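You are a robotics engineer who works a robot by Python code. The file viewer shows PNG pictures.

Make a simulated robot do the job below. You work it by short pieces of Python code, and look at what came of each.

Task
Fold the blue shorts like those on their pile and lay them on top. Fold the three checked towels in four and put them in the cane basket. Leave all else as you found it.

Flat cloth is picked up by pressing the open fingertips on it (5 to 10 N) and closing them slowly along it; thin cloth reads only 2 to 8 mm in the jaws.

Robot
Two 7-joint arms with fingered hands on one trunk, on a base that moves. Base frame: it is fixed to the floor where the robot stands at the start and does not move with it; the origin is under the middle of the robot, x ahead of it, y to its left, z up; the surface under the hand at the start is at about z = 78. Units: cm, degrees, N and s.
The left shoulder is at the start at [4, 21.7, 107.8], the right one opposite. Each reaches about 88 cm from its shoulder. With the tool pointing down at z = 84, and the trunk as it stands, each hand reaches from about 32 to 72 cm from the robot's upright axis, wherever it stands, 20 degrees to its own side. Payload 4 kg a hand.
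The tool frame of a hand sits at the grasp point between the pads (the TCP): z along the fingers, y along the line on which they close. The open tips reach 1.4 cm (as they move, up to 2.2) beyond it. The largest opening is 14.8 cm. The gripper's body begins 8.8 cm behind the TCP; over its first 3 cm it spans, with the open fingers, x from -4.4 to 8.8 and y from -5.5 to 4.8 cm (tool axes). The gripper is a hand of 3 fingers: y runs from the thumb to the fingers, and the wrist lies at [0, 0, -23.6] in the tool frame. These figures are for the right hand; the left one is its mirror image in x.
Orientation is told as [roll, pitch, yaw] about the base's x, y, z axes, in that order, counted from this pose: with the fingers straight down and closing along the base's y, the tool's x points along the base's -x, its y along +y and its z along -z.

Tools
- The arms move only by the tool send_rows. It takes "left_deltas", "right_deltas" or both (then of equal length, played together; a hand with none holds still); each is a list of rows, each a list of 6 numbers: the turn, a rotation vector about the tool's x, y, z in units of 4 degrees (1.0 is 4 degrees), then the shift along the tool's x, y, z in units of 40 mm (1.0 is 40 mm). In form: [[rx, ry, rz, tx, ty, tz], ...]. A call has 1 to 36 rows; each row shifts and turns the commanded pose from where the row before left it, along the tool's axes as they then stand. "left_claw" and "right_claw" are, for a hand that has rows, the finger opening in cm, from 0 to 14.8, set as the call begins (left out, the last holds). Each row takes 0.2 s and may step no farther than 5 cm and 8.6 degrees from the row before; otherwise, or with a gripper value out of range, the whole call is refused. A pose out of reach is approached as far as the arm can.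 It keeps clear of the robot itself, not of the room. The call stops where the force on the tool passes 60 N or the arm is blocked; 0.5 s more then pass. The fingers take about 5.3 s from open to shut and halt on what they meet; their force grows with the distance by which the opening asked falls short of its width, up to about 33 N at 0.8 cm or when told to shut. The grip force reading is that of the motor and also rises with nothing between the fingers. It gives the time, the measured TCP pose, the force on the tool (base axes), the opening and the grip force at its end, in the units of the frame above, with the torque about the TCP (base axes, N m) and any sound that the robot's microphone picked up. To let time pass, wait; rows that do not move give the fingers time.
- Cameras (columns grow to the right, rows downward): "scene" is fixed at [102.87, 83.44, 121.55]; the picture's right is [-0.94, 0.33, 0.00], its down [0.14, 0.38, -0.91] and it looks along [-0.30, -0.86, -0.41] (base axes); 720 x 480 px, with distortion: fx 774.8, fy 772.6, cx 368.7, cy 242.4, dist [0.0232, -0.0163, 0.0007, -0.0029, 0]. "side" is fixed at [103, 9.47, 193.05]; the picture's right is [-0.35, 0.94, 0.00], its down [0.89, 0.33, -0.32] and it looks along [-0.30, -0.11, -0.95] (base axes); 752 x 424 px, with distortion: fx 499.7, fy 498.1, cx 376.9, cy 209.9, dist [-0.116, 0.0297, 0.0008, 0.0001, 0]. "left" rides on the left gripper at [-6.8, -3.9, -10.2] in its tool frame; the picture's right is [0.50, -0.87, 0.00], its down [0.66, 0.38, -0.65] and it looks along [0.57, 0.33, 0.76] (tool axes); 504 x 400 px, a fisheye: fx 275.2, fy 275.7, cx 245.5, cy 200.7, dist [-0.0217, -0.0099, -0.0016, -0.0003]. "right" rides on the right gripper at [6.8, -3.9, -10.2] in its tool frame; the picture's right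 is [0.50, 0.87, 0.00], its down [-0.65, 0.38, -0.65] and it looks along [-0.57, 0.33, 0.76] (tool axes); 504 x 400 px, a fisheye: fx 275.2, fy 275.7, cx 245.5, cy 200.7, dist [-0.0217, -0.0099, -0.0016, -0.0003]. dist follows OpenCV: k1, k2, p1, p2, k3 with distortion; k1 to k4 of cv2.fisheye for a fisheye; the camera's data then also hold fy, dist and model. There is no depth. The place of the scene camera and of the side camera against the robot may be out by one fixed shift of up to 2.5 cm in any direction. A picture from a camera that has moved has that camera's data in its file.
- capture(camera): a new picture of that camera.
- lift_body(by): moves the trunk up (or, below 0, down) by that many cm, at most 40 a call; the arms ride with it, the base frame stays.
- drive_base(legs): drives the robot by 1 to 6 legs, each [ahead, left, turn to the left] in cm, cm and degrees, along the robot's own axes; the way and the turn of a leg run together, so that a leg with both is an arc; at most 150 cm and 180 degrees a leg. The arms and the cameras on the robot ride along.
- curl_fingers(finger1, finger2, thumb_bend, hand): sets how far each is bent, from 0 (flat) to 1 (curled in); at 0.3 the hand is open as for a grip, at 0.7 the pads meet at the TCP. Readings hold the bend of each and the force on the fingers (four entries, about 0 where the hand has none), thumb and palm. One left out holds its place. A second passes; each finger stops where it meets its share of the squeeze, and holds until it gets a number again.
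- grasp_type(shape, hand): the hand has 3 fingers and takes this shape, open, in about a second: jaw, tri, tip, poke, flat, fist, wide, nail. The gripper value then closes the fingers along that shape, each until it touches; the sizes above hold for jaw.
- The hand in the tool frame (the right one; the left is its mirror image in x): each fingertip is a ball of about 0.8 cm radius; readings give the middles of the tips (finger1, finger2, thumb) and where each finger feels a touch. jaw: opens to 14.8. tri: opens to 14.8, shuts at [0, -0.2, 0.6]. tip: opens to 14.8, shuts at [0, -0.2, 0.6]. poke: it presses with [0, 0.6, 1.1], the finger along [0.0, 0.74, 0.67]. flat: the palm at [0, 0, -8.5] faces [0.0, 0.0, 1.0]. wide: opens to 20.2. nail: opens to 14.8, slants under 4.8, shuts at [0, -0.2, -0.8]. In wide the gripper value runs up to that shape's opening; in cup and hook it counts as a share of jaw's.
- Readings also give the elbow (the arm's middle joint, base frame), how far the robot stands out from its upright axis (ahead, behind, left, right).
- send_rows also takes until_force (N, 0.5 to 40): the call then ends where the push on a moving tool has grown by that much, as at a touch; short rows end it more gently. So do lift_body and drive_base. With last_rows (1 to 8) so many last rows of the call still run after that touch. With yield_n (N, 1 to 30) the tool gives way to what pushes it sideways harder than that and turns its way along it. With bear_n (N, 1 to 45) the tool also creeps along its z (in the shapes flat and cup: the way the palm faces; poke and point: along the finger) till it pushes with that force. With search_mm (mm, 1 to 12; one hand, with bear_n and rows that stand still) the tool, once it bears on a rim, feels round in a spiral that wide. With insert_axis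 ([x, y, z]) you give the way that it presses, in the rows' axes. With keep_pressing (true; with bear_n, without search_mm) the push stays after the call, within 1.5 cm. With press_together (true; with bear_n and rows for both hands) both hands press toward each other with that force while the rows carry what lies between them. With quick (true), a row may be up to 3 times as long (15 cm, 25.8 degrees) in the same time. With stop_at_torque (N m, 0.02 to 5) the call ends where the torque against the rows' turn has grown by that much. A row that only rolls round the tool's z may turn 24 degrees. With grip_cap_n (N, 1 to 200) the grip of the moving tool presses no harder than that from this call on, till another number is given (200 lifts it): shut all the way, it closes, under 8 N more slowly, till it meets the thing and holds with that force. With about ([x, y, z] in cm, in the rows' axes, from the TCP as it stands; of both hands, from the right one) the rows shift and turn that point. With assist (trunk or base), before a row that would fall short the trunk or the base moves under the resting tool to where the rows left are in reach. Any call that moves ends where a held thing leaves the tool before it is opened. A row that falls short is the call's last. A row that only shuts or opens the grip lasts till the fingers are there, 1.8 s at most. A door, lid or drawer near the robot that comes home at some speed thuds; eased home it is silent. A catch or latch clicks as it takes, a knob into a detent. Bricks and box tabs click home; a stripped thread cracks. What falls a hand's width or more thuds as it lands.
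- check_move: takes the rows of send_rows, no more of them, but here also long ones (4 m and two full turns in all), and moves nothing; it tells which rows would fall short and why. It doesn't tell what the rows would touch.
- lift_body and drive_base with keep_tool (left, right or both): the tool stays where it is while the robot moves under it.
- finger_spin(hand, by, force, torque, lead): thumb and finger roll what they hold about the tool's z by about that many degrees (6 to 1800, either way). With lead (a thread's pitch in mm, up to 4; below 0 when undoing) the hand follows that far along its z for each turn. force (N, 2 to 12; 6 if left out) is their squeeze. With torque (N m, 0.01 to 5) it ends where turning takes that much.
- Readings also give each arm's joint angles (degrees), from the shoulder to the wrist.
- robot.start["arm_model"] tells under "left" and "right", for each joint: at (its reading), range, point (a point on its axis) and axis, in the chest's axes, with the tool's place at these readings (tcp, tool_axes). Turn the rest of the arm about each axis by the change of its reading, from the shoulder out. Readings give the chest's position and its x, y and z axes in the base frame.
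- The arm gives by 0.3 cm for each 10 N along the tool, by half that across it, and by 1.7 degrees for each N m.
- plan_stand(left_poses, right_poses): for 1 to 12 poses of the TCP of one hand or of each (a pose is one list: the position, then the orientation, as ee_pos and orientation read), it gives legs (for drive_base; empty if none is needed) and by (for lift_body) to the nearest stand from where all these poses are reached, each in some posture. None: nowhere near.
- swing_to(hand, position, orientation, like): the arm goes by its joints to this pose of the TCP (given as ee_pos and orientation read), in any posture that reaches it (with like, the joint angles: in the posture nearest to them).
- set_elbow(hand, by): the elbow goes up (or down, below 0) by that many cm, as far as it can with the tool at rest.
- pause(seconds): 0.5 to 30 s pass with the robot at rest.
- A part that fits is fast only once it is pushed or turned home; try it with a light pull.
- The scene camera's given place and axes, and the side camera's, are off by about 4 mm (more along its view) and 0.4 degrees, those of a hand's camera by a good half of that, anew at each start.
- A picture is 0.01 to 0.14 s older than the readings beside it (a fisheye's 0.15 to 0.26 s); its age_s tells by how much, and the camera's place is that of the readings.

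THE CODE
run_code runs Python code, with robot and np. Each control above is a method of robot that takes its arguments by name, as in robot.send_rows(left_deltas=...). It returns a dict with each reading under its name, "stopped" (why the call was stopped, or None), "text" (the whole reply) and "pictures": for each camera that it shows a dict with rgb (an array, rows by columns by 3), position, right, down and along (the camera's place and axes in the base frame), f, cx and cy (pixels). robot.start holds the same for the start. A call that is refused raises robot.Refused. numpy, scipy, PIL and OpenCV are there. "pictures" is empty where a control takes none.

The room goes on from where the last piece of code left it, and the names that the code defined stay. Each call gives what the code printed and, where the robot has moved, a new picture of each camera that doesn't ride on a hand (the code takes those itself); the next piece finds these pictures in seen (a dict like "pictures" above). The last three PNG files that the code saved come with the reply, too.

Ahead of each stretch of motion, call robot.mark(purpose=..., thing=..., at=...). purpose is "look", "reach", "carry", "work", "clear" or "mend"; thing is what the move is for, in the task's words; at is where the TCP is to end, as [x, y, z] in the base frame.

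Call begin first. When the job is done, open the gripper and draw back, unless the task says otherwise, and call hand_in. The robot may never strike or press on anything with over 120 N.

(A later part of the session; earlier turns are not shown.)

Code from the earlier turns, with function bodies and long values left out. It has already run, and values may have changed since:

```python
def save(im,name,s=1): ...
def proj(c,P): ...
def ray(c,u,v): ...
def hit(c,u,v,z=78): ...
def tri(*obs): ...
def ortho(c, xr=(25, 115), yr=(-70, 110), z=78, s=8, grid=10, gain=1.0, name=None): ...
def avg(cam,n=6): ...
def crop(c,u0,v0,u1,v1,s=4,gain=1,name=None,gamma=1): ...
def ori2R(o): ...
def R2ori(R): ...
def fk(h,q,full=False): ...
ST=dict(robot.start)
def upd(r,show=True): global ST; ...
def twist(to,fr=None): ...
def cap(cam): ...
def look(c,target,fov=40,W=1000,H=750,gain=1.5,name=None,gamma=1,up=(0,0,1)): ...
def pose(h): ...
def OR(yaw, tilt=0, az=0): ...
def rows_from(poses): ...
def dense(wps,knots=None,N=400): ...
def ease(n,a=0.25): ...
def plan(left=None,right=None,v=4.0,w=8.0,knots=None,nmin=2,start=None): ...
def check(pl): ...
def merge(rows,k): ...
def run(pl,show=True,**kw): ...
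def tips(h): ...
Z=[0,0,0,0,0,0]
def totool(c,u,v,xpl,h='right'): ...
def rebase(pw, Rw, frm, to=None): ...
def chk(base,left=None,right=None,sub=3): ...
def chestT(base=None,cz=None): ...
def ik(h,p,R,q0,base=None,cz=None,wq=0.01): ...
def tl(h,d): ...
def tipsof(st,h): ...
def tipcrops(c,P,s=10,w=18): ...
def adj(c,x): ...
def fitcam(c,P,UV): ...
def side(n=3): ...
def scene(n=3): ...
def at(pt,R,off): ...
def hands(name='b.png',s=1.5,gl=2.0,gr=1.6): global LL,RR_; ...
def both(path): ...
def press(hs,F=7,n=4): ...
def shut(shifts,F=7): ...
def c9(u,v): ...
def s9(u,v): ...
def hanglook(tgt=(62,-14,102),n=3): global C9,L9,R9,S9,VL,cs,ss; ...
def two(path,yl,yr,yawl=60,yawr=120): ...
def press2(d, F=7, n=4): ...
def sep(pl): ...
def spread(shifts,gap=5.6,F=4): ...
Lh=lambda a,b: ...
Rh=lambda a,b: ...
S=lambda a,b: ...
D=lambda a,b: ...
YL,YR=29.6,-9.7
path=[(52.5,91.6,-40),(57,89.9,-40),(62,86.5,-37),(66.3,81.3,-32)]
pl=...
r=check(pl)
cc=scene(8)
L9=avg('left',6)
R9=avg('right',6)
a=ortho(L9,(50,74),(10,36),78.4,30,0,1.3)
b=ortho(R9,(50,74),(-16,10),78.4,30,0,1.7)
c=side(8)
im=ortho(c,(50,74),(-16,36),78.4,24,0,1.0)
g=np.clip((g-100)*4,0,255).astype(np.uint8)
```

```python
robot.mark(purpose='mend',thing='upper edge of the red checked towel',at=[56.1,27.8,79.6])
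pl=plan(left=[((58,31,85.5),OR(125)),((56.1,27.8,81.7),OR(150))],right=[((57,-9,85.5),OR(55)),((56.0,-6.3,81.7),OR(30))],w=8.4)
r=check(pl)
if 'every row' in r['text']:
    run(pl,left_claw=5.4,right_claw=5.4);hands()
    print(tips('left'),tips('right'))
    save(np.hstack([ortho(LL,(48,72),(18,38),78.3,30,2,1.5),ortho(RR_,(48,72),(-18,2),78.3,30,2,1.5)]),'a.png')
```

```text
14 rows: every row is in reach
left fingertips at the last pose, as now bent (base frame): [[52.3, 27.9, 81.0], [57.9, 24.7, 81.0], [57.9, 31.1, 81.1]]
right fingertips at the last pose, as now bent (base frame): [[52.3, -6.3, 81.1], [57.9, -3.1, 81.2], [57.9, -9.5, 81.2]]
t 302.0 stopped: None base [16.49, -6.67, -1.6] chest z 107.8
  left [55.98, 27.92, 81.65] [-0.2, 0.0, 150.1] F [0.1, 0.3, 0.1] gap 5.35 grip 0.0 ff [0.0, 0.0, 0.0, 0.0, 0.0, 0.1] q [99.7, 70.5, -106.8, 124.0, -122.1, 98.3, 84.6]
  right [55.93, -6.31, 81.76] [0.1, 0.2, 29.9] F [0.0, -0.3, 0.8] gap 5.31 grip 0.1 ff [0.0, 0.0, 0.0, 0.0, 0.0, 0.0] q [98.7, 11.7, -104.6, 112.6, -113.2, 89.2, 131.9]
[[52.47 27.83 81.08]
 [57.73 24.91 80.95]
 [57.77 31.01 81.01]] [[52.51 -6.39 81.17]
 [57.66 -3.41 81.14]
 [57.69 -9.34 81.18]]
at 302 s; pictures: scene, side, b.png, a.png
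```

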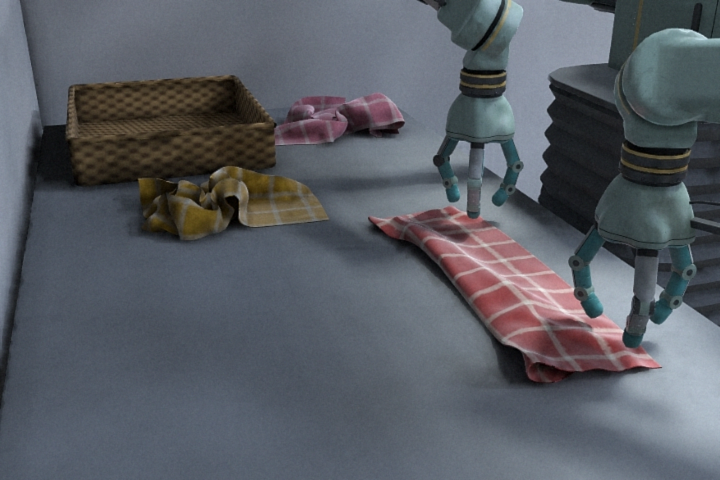

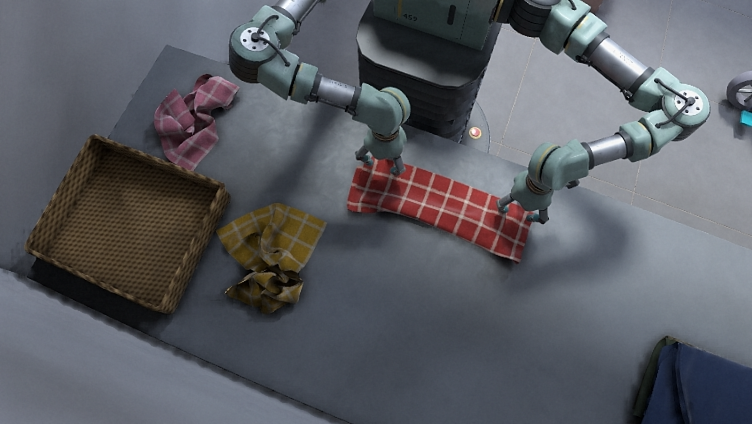

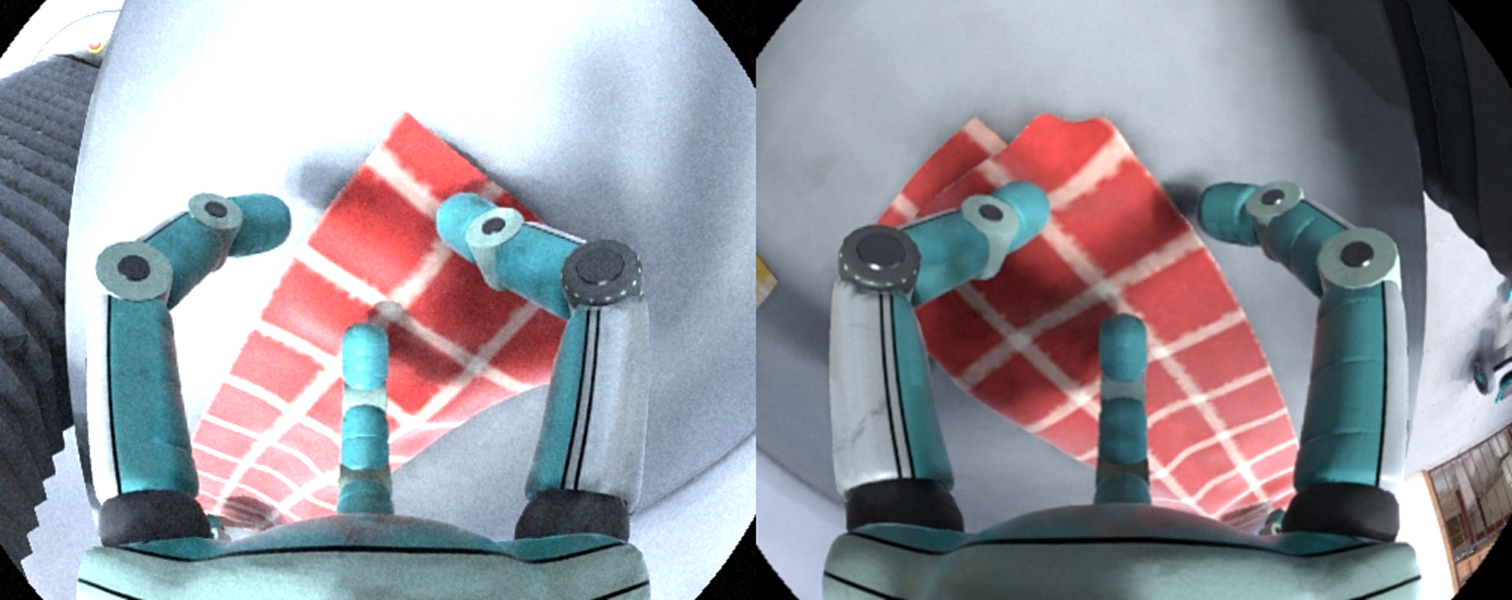

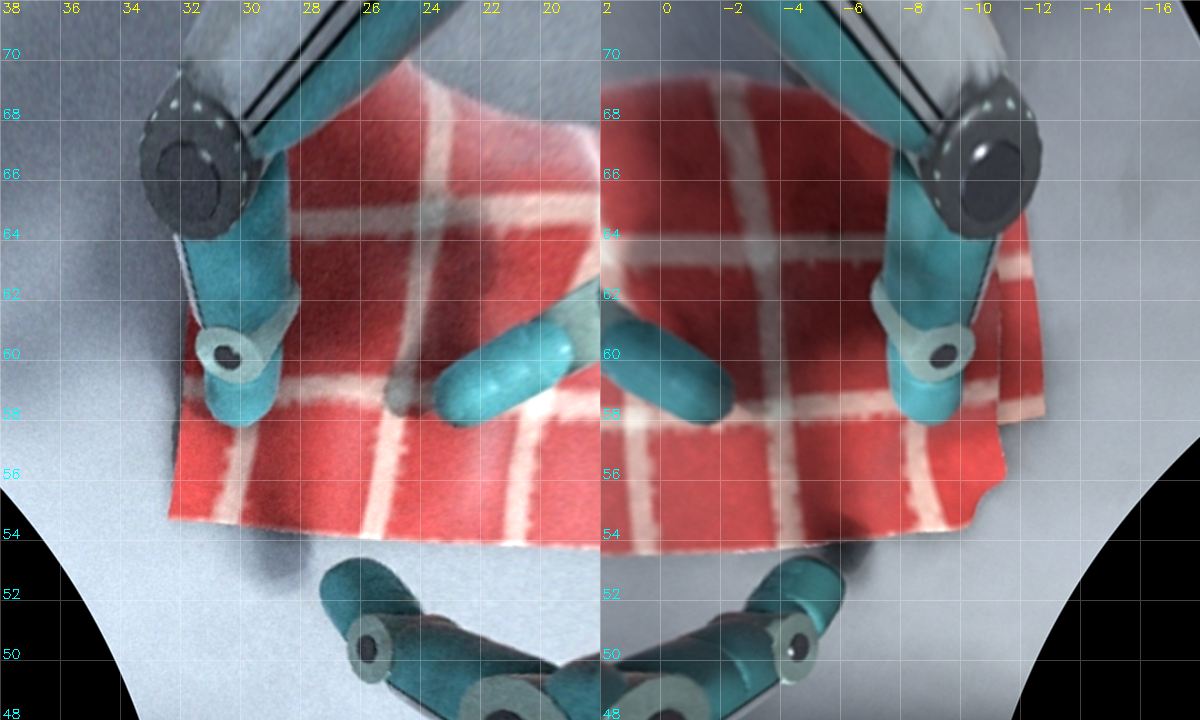

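```python
press2({'left':(-0.25,-0.3),'right':(-0.75,0.0)},F=8)
shut({'left':(1.0,-1.9,0),'right':(1.0,1.9,0)},F=8)
hands()
cc=scene(2);c=side(2)
save(crop(cc,330,150,720,420,3,1.3),'c.png')
```

```text
t 304.1 stopped: None base [16.49, -6.67, -1.6] chest z 107.8
  left [55.85, 27.52, 79.59] [-0.5, 0.4, 150.1] F [-0.4, 1.6, 8.9] gap 5.42 grip 0.2 ff [0.0, 0.0, 0.0, 0.1, 0.1, 0.0] q [96.2, 70.0, -107.0, 124.3, -124.0, 95.0, 87.4]
  right [55.37, -6.32, 79.57] [0.1, -0.4, 30.0] F [0.5, -0.4, 8.5] gap 5.4 grip 0.0 ff [0.0, 0.1, 0.1, 0.0, 0.0, 0.1] q [96.2, 11.4, -106.1, 113.5, -116.5, 87.7, 134.4]
t 307.1 stopped: None base [16.49, -6.67, -1.6] chest z 107.8
  left [56.86, 25.69, 79.67] [-0.3, 0.3, 150.0] F [-0.1, 1.3, 7.9] gap 0.32 grip 33.0 ff [0.0, 0.0, 0.1, 0.0, 0.1, 0.0] q [95.5, 66.5, -106.0, 123.2, -123.6, 95.2, 89.6]
  right [56.29, -4.5, 79.6] [-0.1, -0.3, 29.9] F [-1.6, -1.8, 9.0] gap 0.13 grip 33.1 ff [0.0, 0.0, 0.1, 0.0, 0.0, 0.0] q [96.0, 8.5, -105.7, 109.2, -115.5, 88.2, 132.7]
left [[-0.74, 0.37, 0.72], [0.68, 0.51, 0.39], [0.0, -1.02, 0.64]]
right [[0.72, 0.15, 0.6], [-0.73, 0.38, 0.61], [-0.02, -0.49, 0.41]]
at 308 s; pictures: scene, side, b.png, c.png
```

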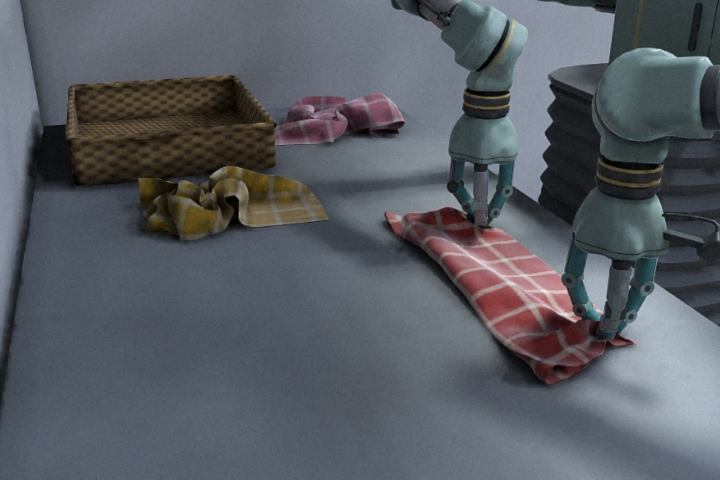

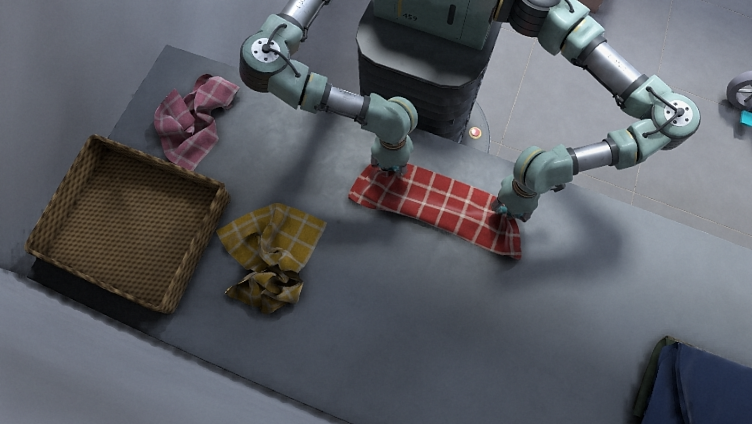

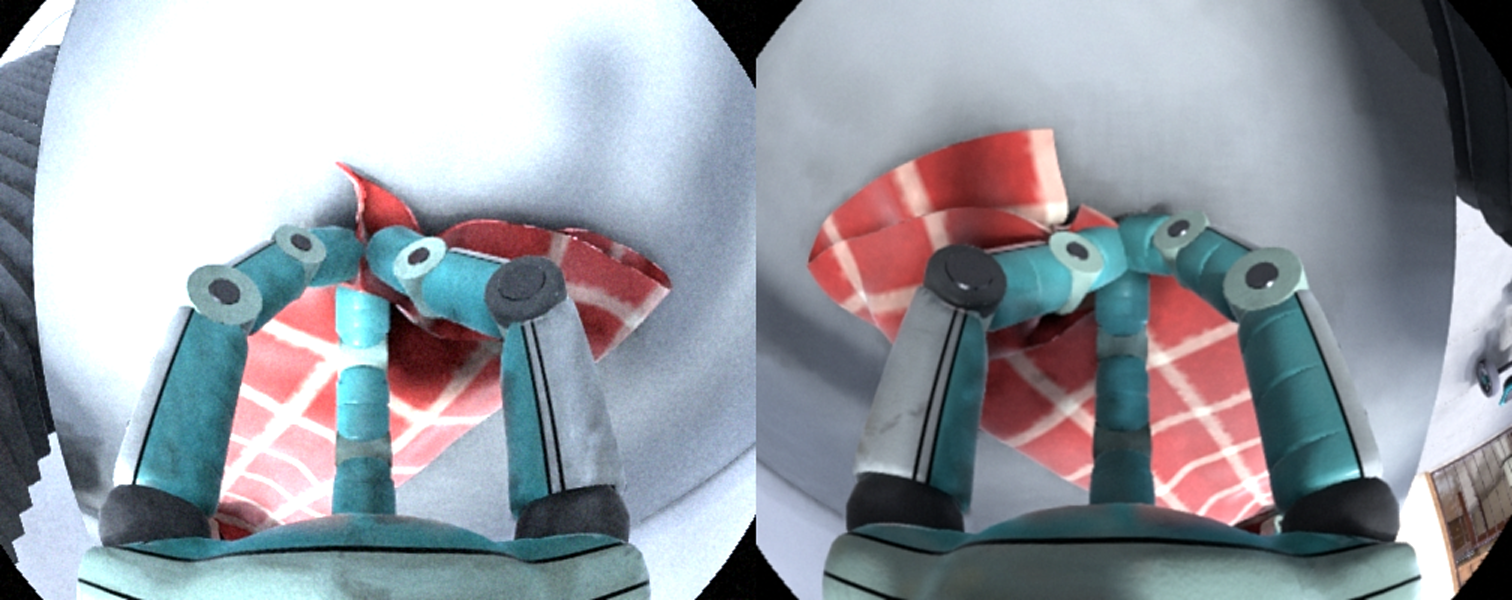

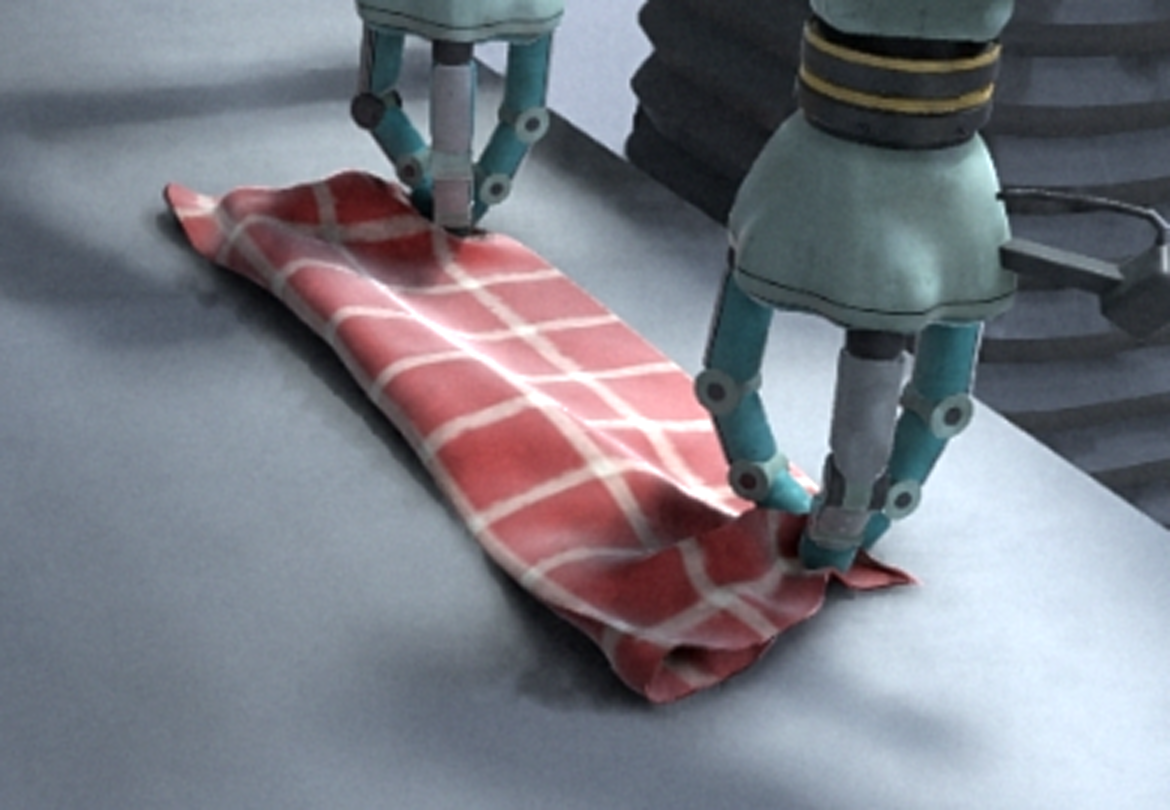

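```python
R9=avg('right',4);c=side(4);cc=scene(4)
save(np.hstack([ortho(R9,(48,72),(-16,4),78.3,36,2,1.6),ortho(c,(48,72),(-16,4),78.3,36,2,1.3)]),'a.png')
save(crop(R9,120,90,330,260,5,1.9),'b.png')
save(crop(cc,420,170,530,250,10,1.5),'c.png')
print(tips('right'))
```

```text
[[55.59 -4.73 79.  ]
 [56.74 -3.81 78.99]
 [56.55 -4.91 79.19]]
at 308 s; pictures: a.png, b.png, c.png
```

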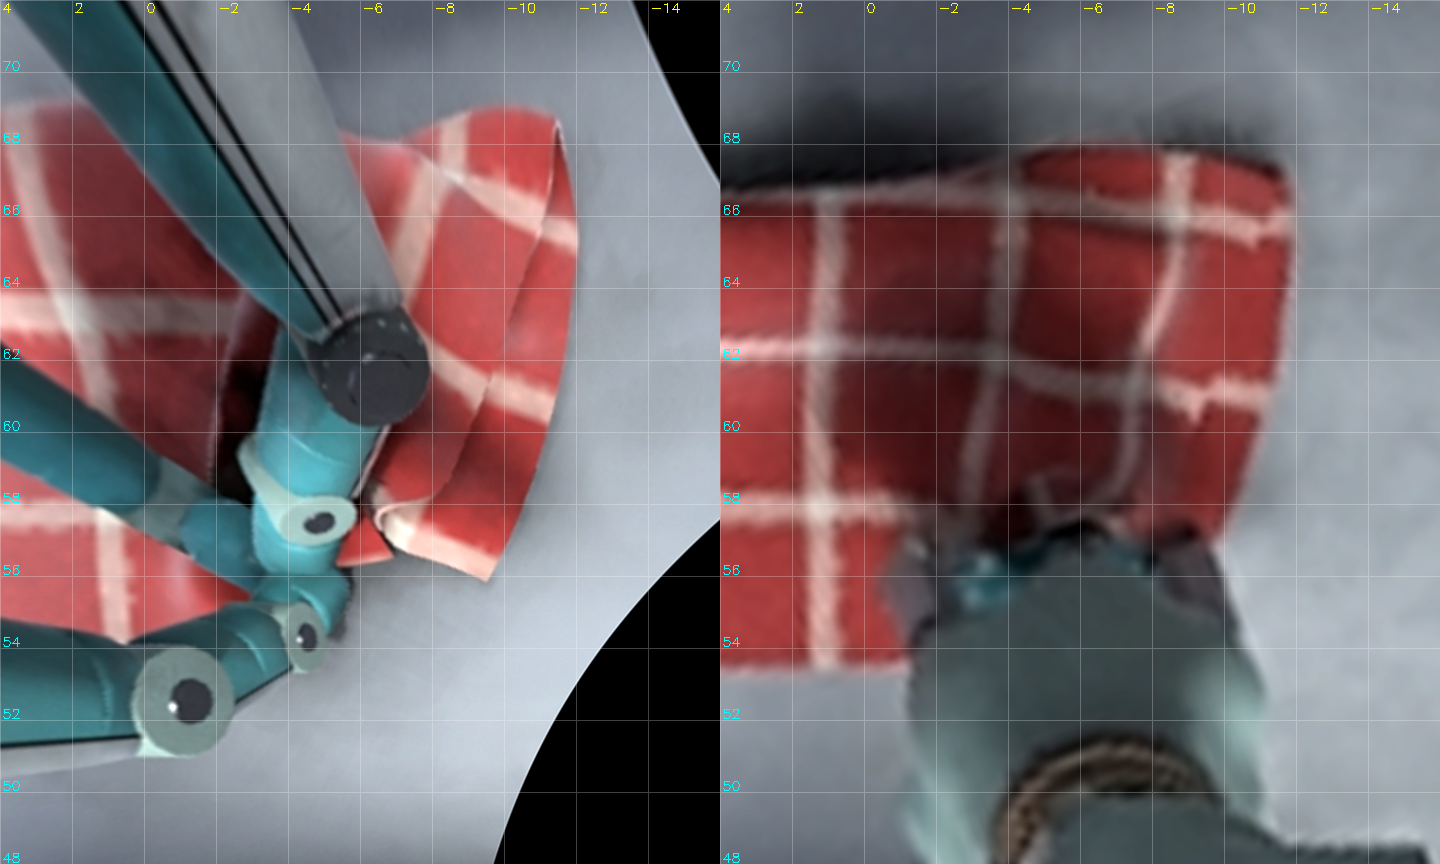

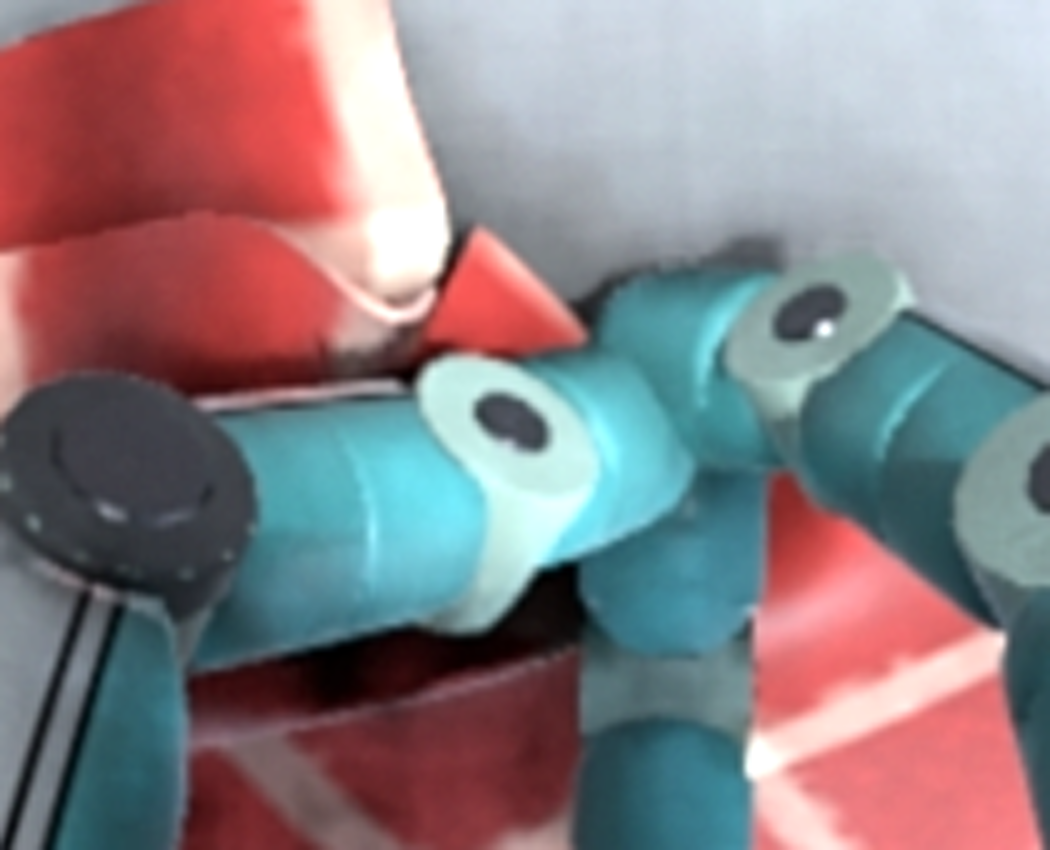

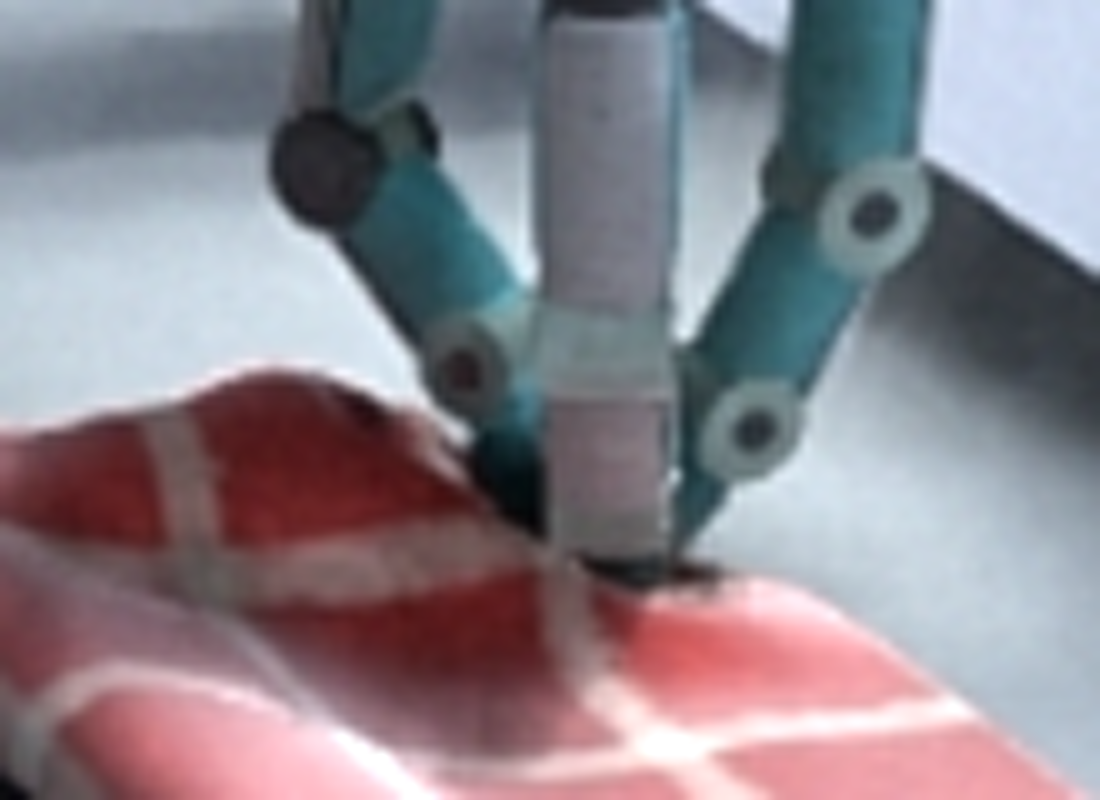

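```python
spread({'right':(-1.5,-2.0,0)},gap=5.6,F=5)
hands()
R9=avg('right',3);c=side(3);cc=scene(3)
save(np.hstack([ortho(R9,(48,72),(-16,4),78.3,36,2,1.6),ortho(c,(48,72),(-16,4),78.3,36,2,1.3)]),'a.png')
save(crop(cc,330,150,720,420,3,1.3),'c.png')
print(tips('right'),ST['right_bend'])
```

```text
t 310.3 stopped: None base [16.49, -6.67, -1.6] chest z 107.8
  left [56.85, 25.7, 79.67] [-0.3, 0.3, 150.0] F [0.1, 1.1, 8.4] gap 0.32 grip 33.3 ff [0.0, 0.1, 0.0, 0.0, 0.1, 0.0] q [95.4, 66.5, -106.0, 123.2, -123.6, 95.2, 89.6]
  right [54.84, -6.44, 79.55] [0.0, -0.5, 29.9] F [-0.4, -0.5, 7.0] gap 5.69 grip 0.1 ff [0.9, 0.1, 0.0, 0.1, 0.0, 0.0] q [96.1, 11.5, -105.9, 114.7, -117.2, 88.1, 135.6]
[[51.27 -6.42 78.9 ]
 [56.73 -3.29 79.01]
 [56.67 -9.65 78.92]] [0.55, 0.54, 0.54]
at 310 s; pictures: scene, side, b.png, a.png, c.png
```

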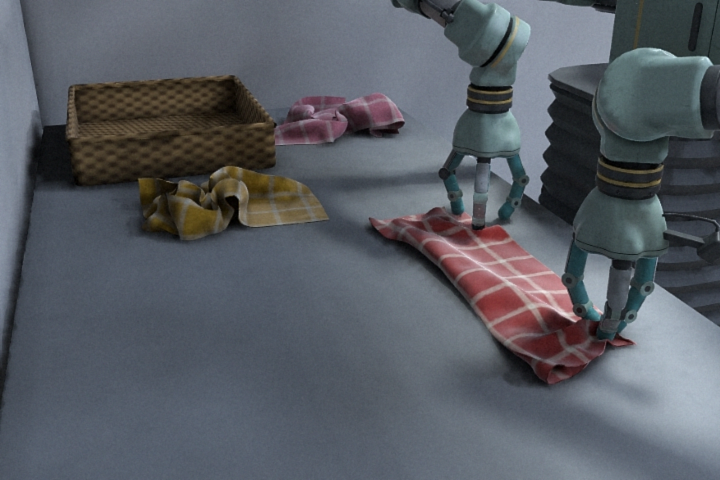

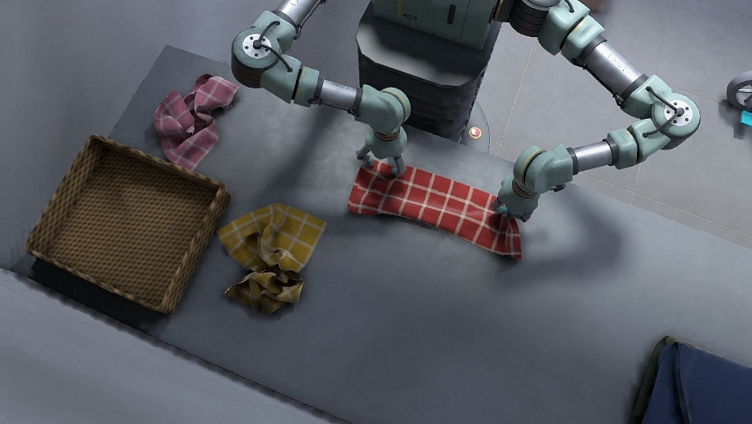

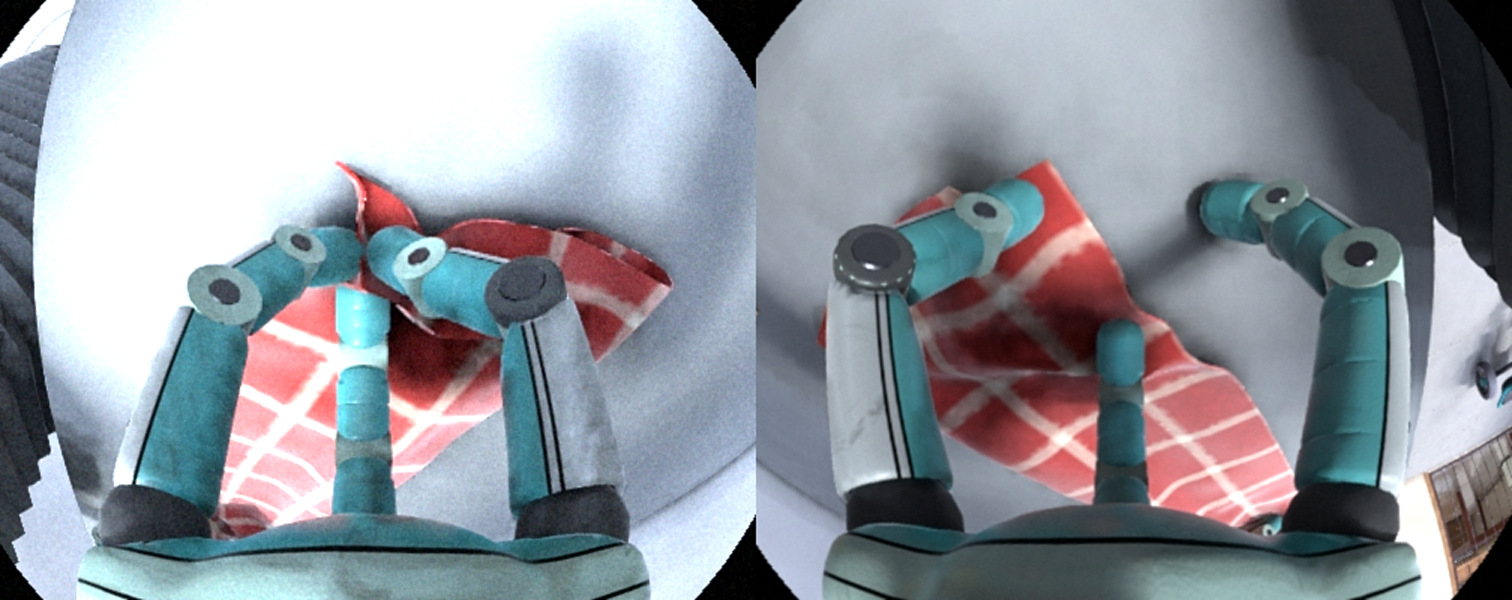

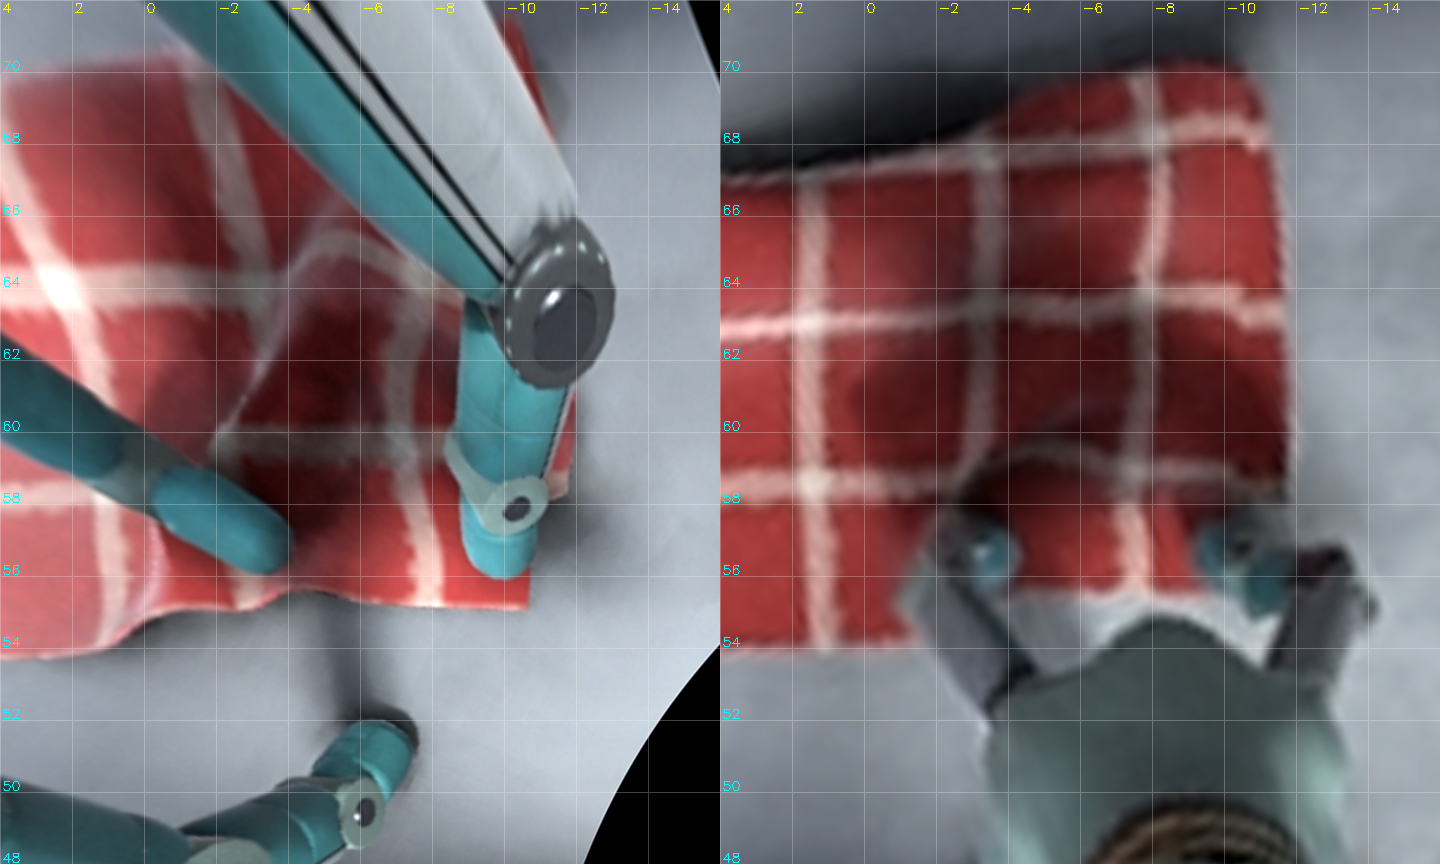

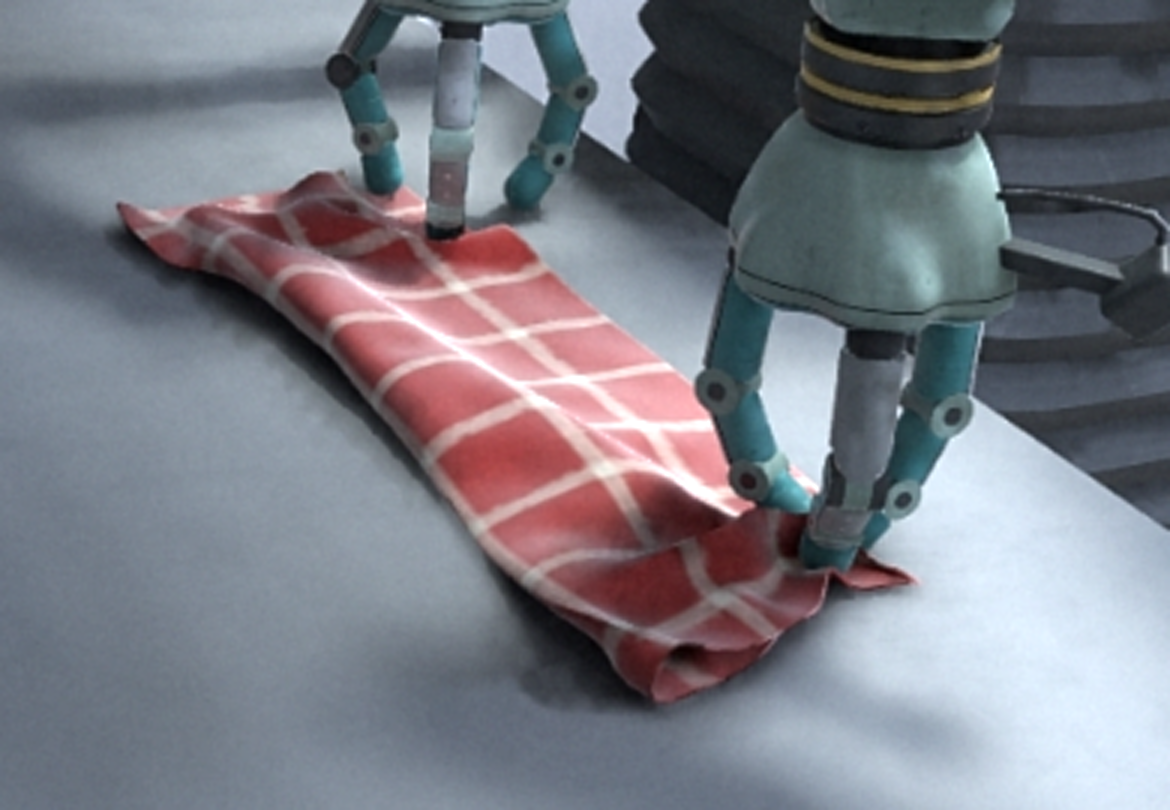

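```python
p,R=pose('right')
pl=plan(right=[(p+np.array([0.6,1.8,0.1]),OR(30,4,0))],nmin=3)
pl['right_deltas']+= [Z]*3
upd(robot.send_rows(bear_n=10,keep_pressing=True,**pl))
print(tips('right'))
r=upd(robot.curl_fingers(finger2=0.76,thumb_bend=0.76,hand='right'))
print(r['text'][:1500])
print(tips('right'),ST['right_bend'])
hands()
cc=scene(2);save(crop(cc,330,150,720,420,3,1.3),'c.png')
```

```text
t 312.2 stopped: None base [16.49, -6.67, -1.6] chest z 107.81
  left [56.85, 25.7, 79.67] [-0.4, 0.3, 150.0] F [0.4, 0.7, 8.0] gap 0.32 grip 33.3 ff [0.0, 0.0, 0.0, 0.0, 0.0, 0.0] q [95.4, 66.5, -106.0, 123.2, -123.6, 95.1, 89.6]
  right [55.46, -4.71, 79.63] [1.8, 3.4, 29.9] F [-2.0, -2.3, 11.9] gap 5.63 grip 0.0 ff [0.1, 0.1, 0.1, 0.0, 0.0, 0.1] q [95.1, 8.9, -104.7, 107.5, -111.7, 89.2, 129.4]
[[51.86 -4.69 79.4 ]
 [57.06 -1.7  79.04]
 [57.19 -7.86 78.97]]
t 313.2 stopped: None base [16.49, -6.67, -1.6] chest z 107.8
  left [56.86, 25.7, 79.67] [-0.3, 0.3, 150.0] F [-0.1, 0.4, 8.2] gap 0.32 grip 32.9 ff [0.1, 0.0, 0.0, 0.0, 0.1, 0.1] q [95.5, 66.5, -106.0, 123.3, -123.6, 95.2, 89.6]
  right [55.5, -4.66, 79.37] [1.8, 3.7, 29.9] F [0.9, 0.5, 6.7] gap 2.32 grip 0.1 ff [0.0, 0.0, 0.0, 0.1, 0.0, 0.1] q [94.9, 8.8, -104.9, 107.2, -111.6, 89.2, 129.2]
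clock: 313.2
left_ee_pos: [56.86, 25.7, 79.67]
left_orientation: [-0.3, 0.3, 150.0]
left_wrist_force: [-0.1, 0.4, 8.2]
left_mean force: [-0.08, 0.78, 8.24]
left_wrist_torque: [-0.02, 0.01, 0.02]
left_finger_gap: 0.32
left_finger_force: 32.9
left_shape: jaw
left_bend: [0.69, 0.7, 0.69]
left_finger forces: [0.1, 0.0, 0.0, 0.0, 0.1, 0.1]
left_fingertips: [[-0.74, 0.37, 0.72], [0.68, 0.51, 0.39], [0.0, -1.02, 0.64]]
left_joint angles: [95.5, 66.5, -106.0, 123.3, -123.6, 95.2, 89.6]
left_elbow: [39.4, 47.1, 108.7]
right_ee_pos: [55.5, -4.66, 79.37]
right_orientation: [1.8, 3.7, 29.9]
right_wrist_force: [0.9, 0.5, 6.7]
right_mean force: [-0.06, -0.14, 8.79]
right_wrist_torque: [-0.05, -0.1, 0.0]
right_finger_gap: 2.32
right_finger_force: 0.1
right_shape: fingers
right_bend: [0.55, 0.69, 0.71]
right_finger forces: [0.0, 0.0, 0.0, 0.1, 0.0, 0.1]
right_fingertips: [[3.09, 1.8, 0.47], [-1.11, 0.76, 0.39], [0.02, -0.5, 0.49]]
right_joint angles: [94.9, 8.8, -104.9, 107.2, -111.6, 89.2, 129.2]
right_elbow: [56.8, -31.7, 110.2]
trunk travel left (down, up): [-24.9, 25.7]
robot x, y, heading: [16.49, -6.67, -1.6]
stands out: [48.0, 28.0, 61.0, 31.0]
chest position: [17.3, -6.22, 107.8]
chest axes: [[0.9997, -0.0241, -0.0031], [0.0241, 0.9997, -0.0012], [0.0032, 0.0012, 1.0]]
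[[51.9  -4.64 79.16]
 [56.06 -3.45 78.93]
 [55.7  -5.11 78.87]] [0.55, 0.69, 0.71]
at 313 s; pictures: scene, side, b.png, c.png
```

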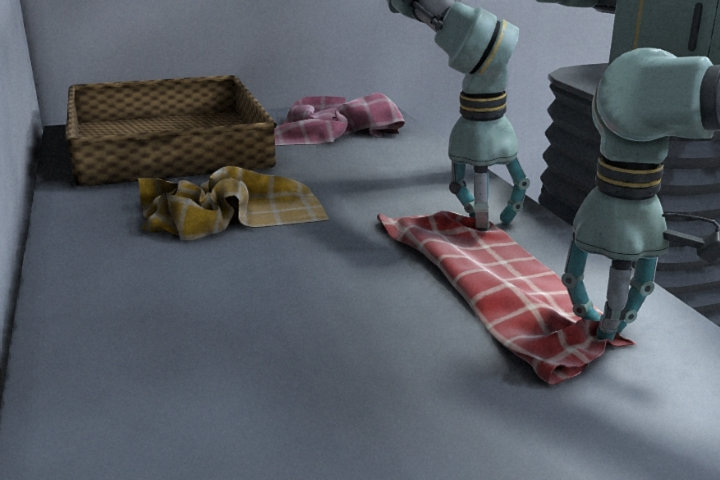

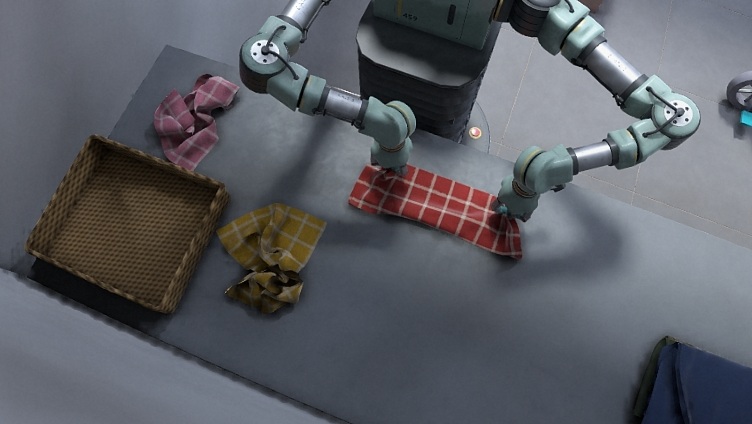

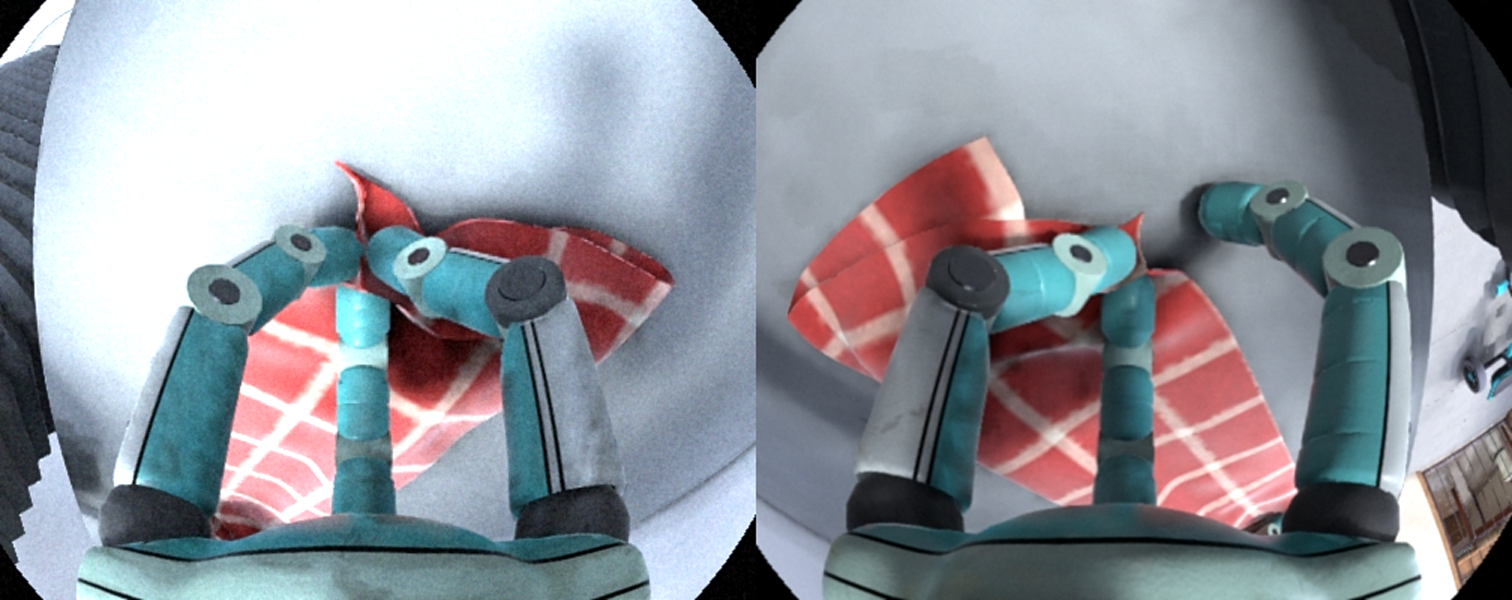

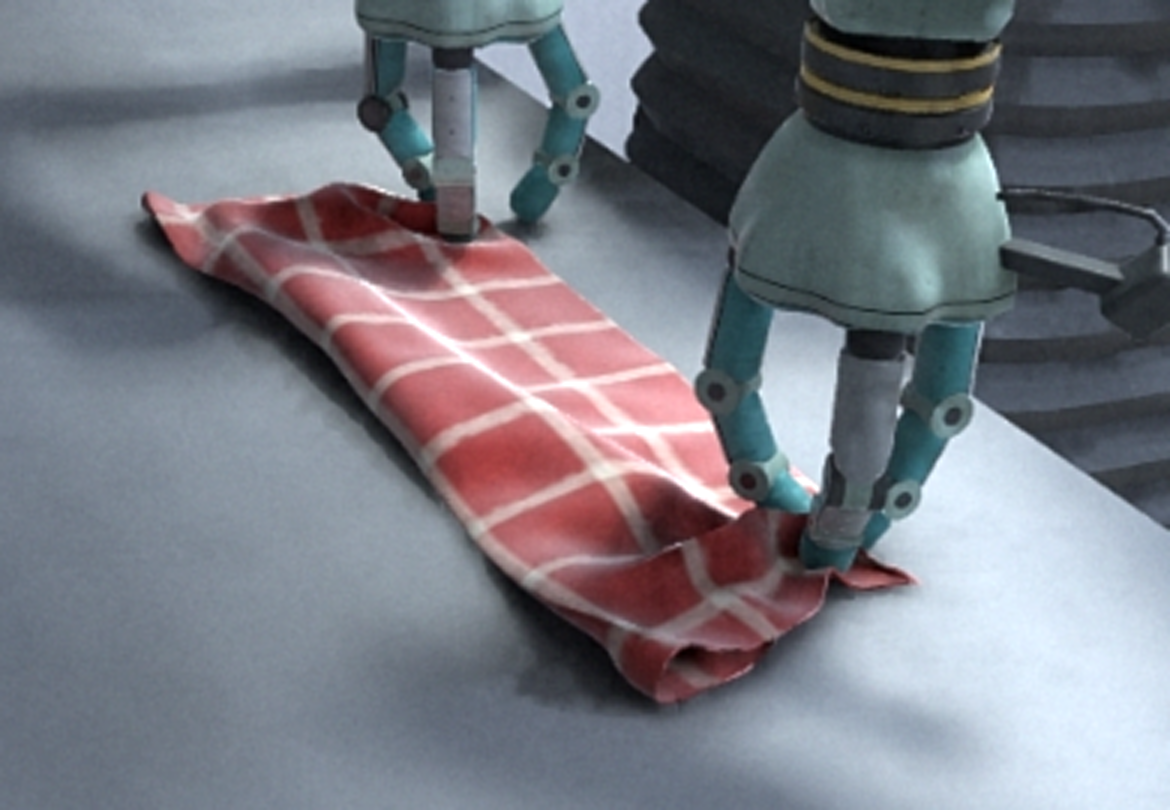

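```python
R9=avg('right',4);cc=scene(4);L9=avg('left',4)
save(crop(R9,160,110,330,250,6,2.0),'b.png')
save(crop(cc,420,170,530,250,10,1.5),'c.png')
r=upd(robot.pause(seconds=0.5));print(tips('right'),ST['right_bend'],ST.get('right_touch'))
```

```text
t 313.8 stopped: None base [16.49, -6.67, -1.6] chest z 107.8
  left [56.86, 25.7, 79.67] [-0.3, 0.3, 150.0] F [0.1, 1.0, 8.2] gap 0.32 grip 33.0 ff [0.0, 0.1, 0.1, 0.0, 0.1, 0.0] q [95.5, 66.6, -106.0, 123.3, -123.6, 95.2, 89.7]
  right [55.5, -4.66, 79.38] [1.8, 3.7, 29.9] F [0.8, 0.9, 6.4] gap 2.32 grip 0.0 ff [0.0, 0.0, 0.1, 0.0, 0.0, 0.0] q [94.9, 8.8, -104.9, 107.2, -111.6, 89.1, 129.2]
[[51.9  -4.64 79.17]
 [56.06 -3.45 78.94]
 [55.7  -5.11 78.88]] [0.55, 0.69, 0.71] [[3.22, 1.67, 1.44], None, None]
at 314 s; pictures: scene, side, b.png, c.png
```

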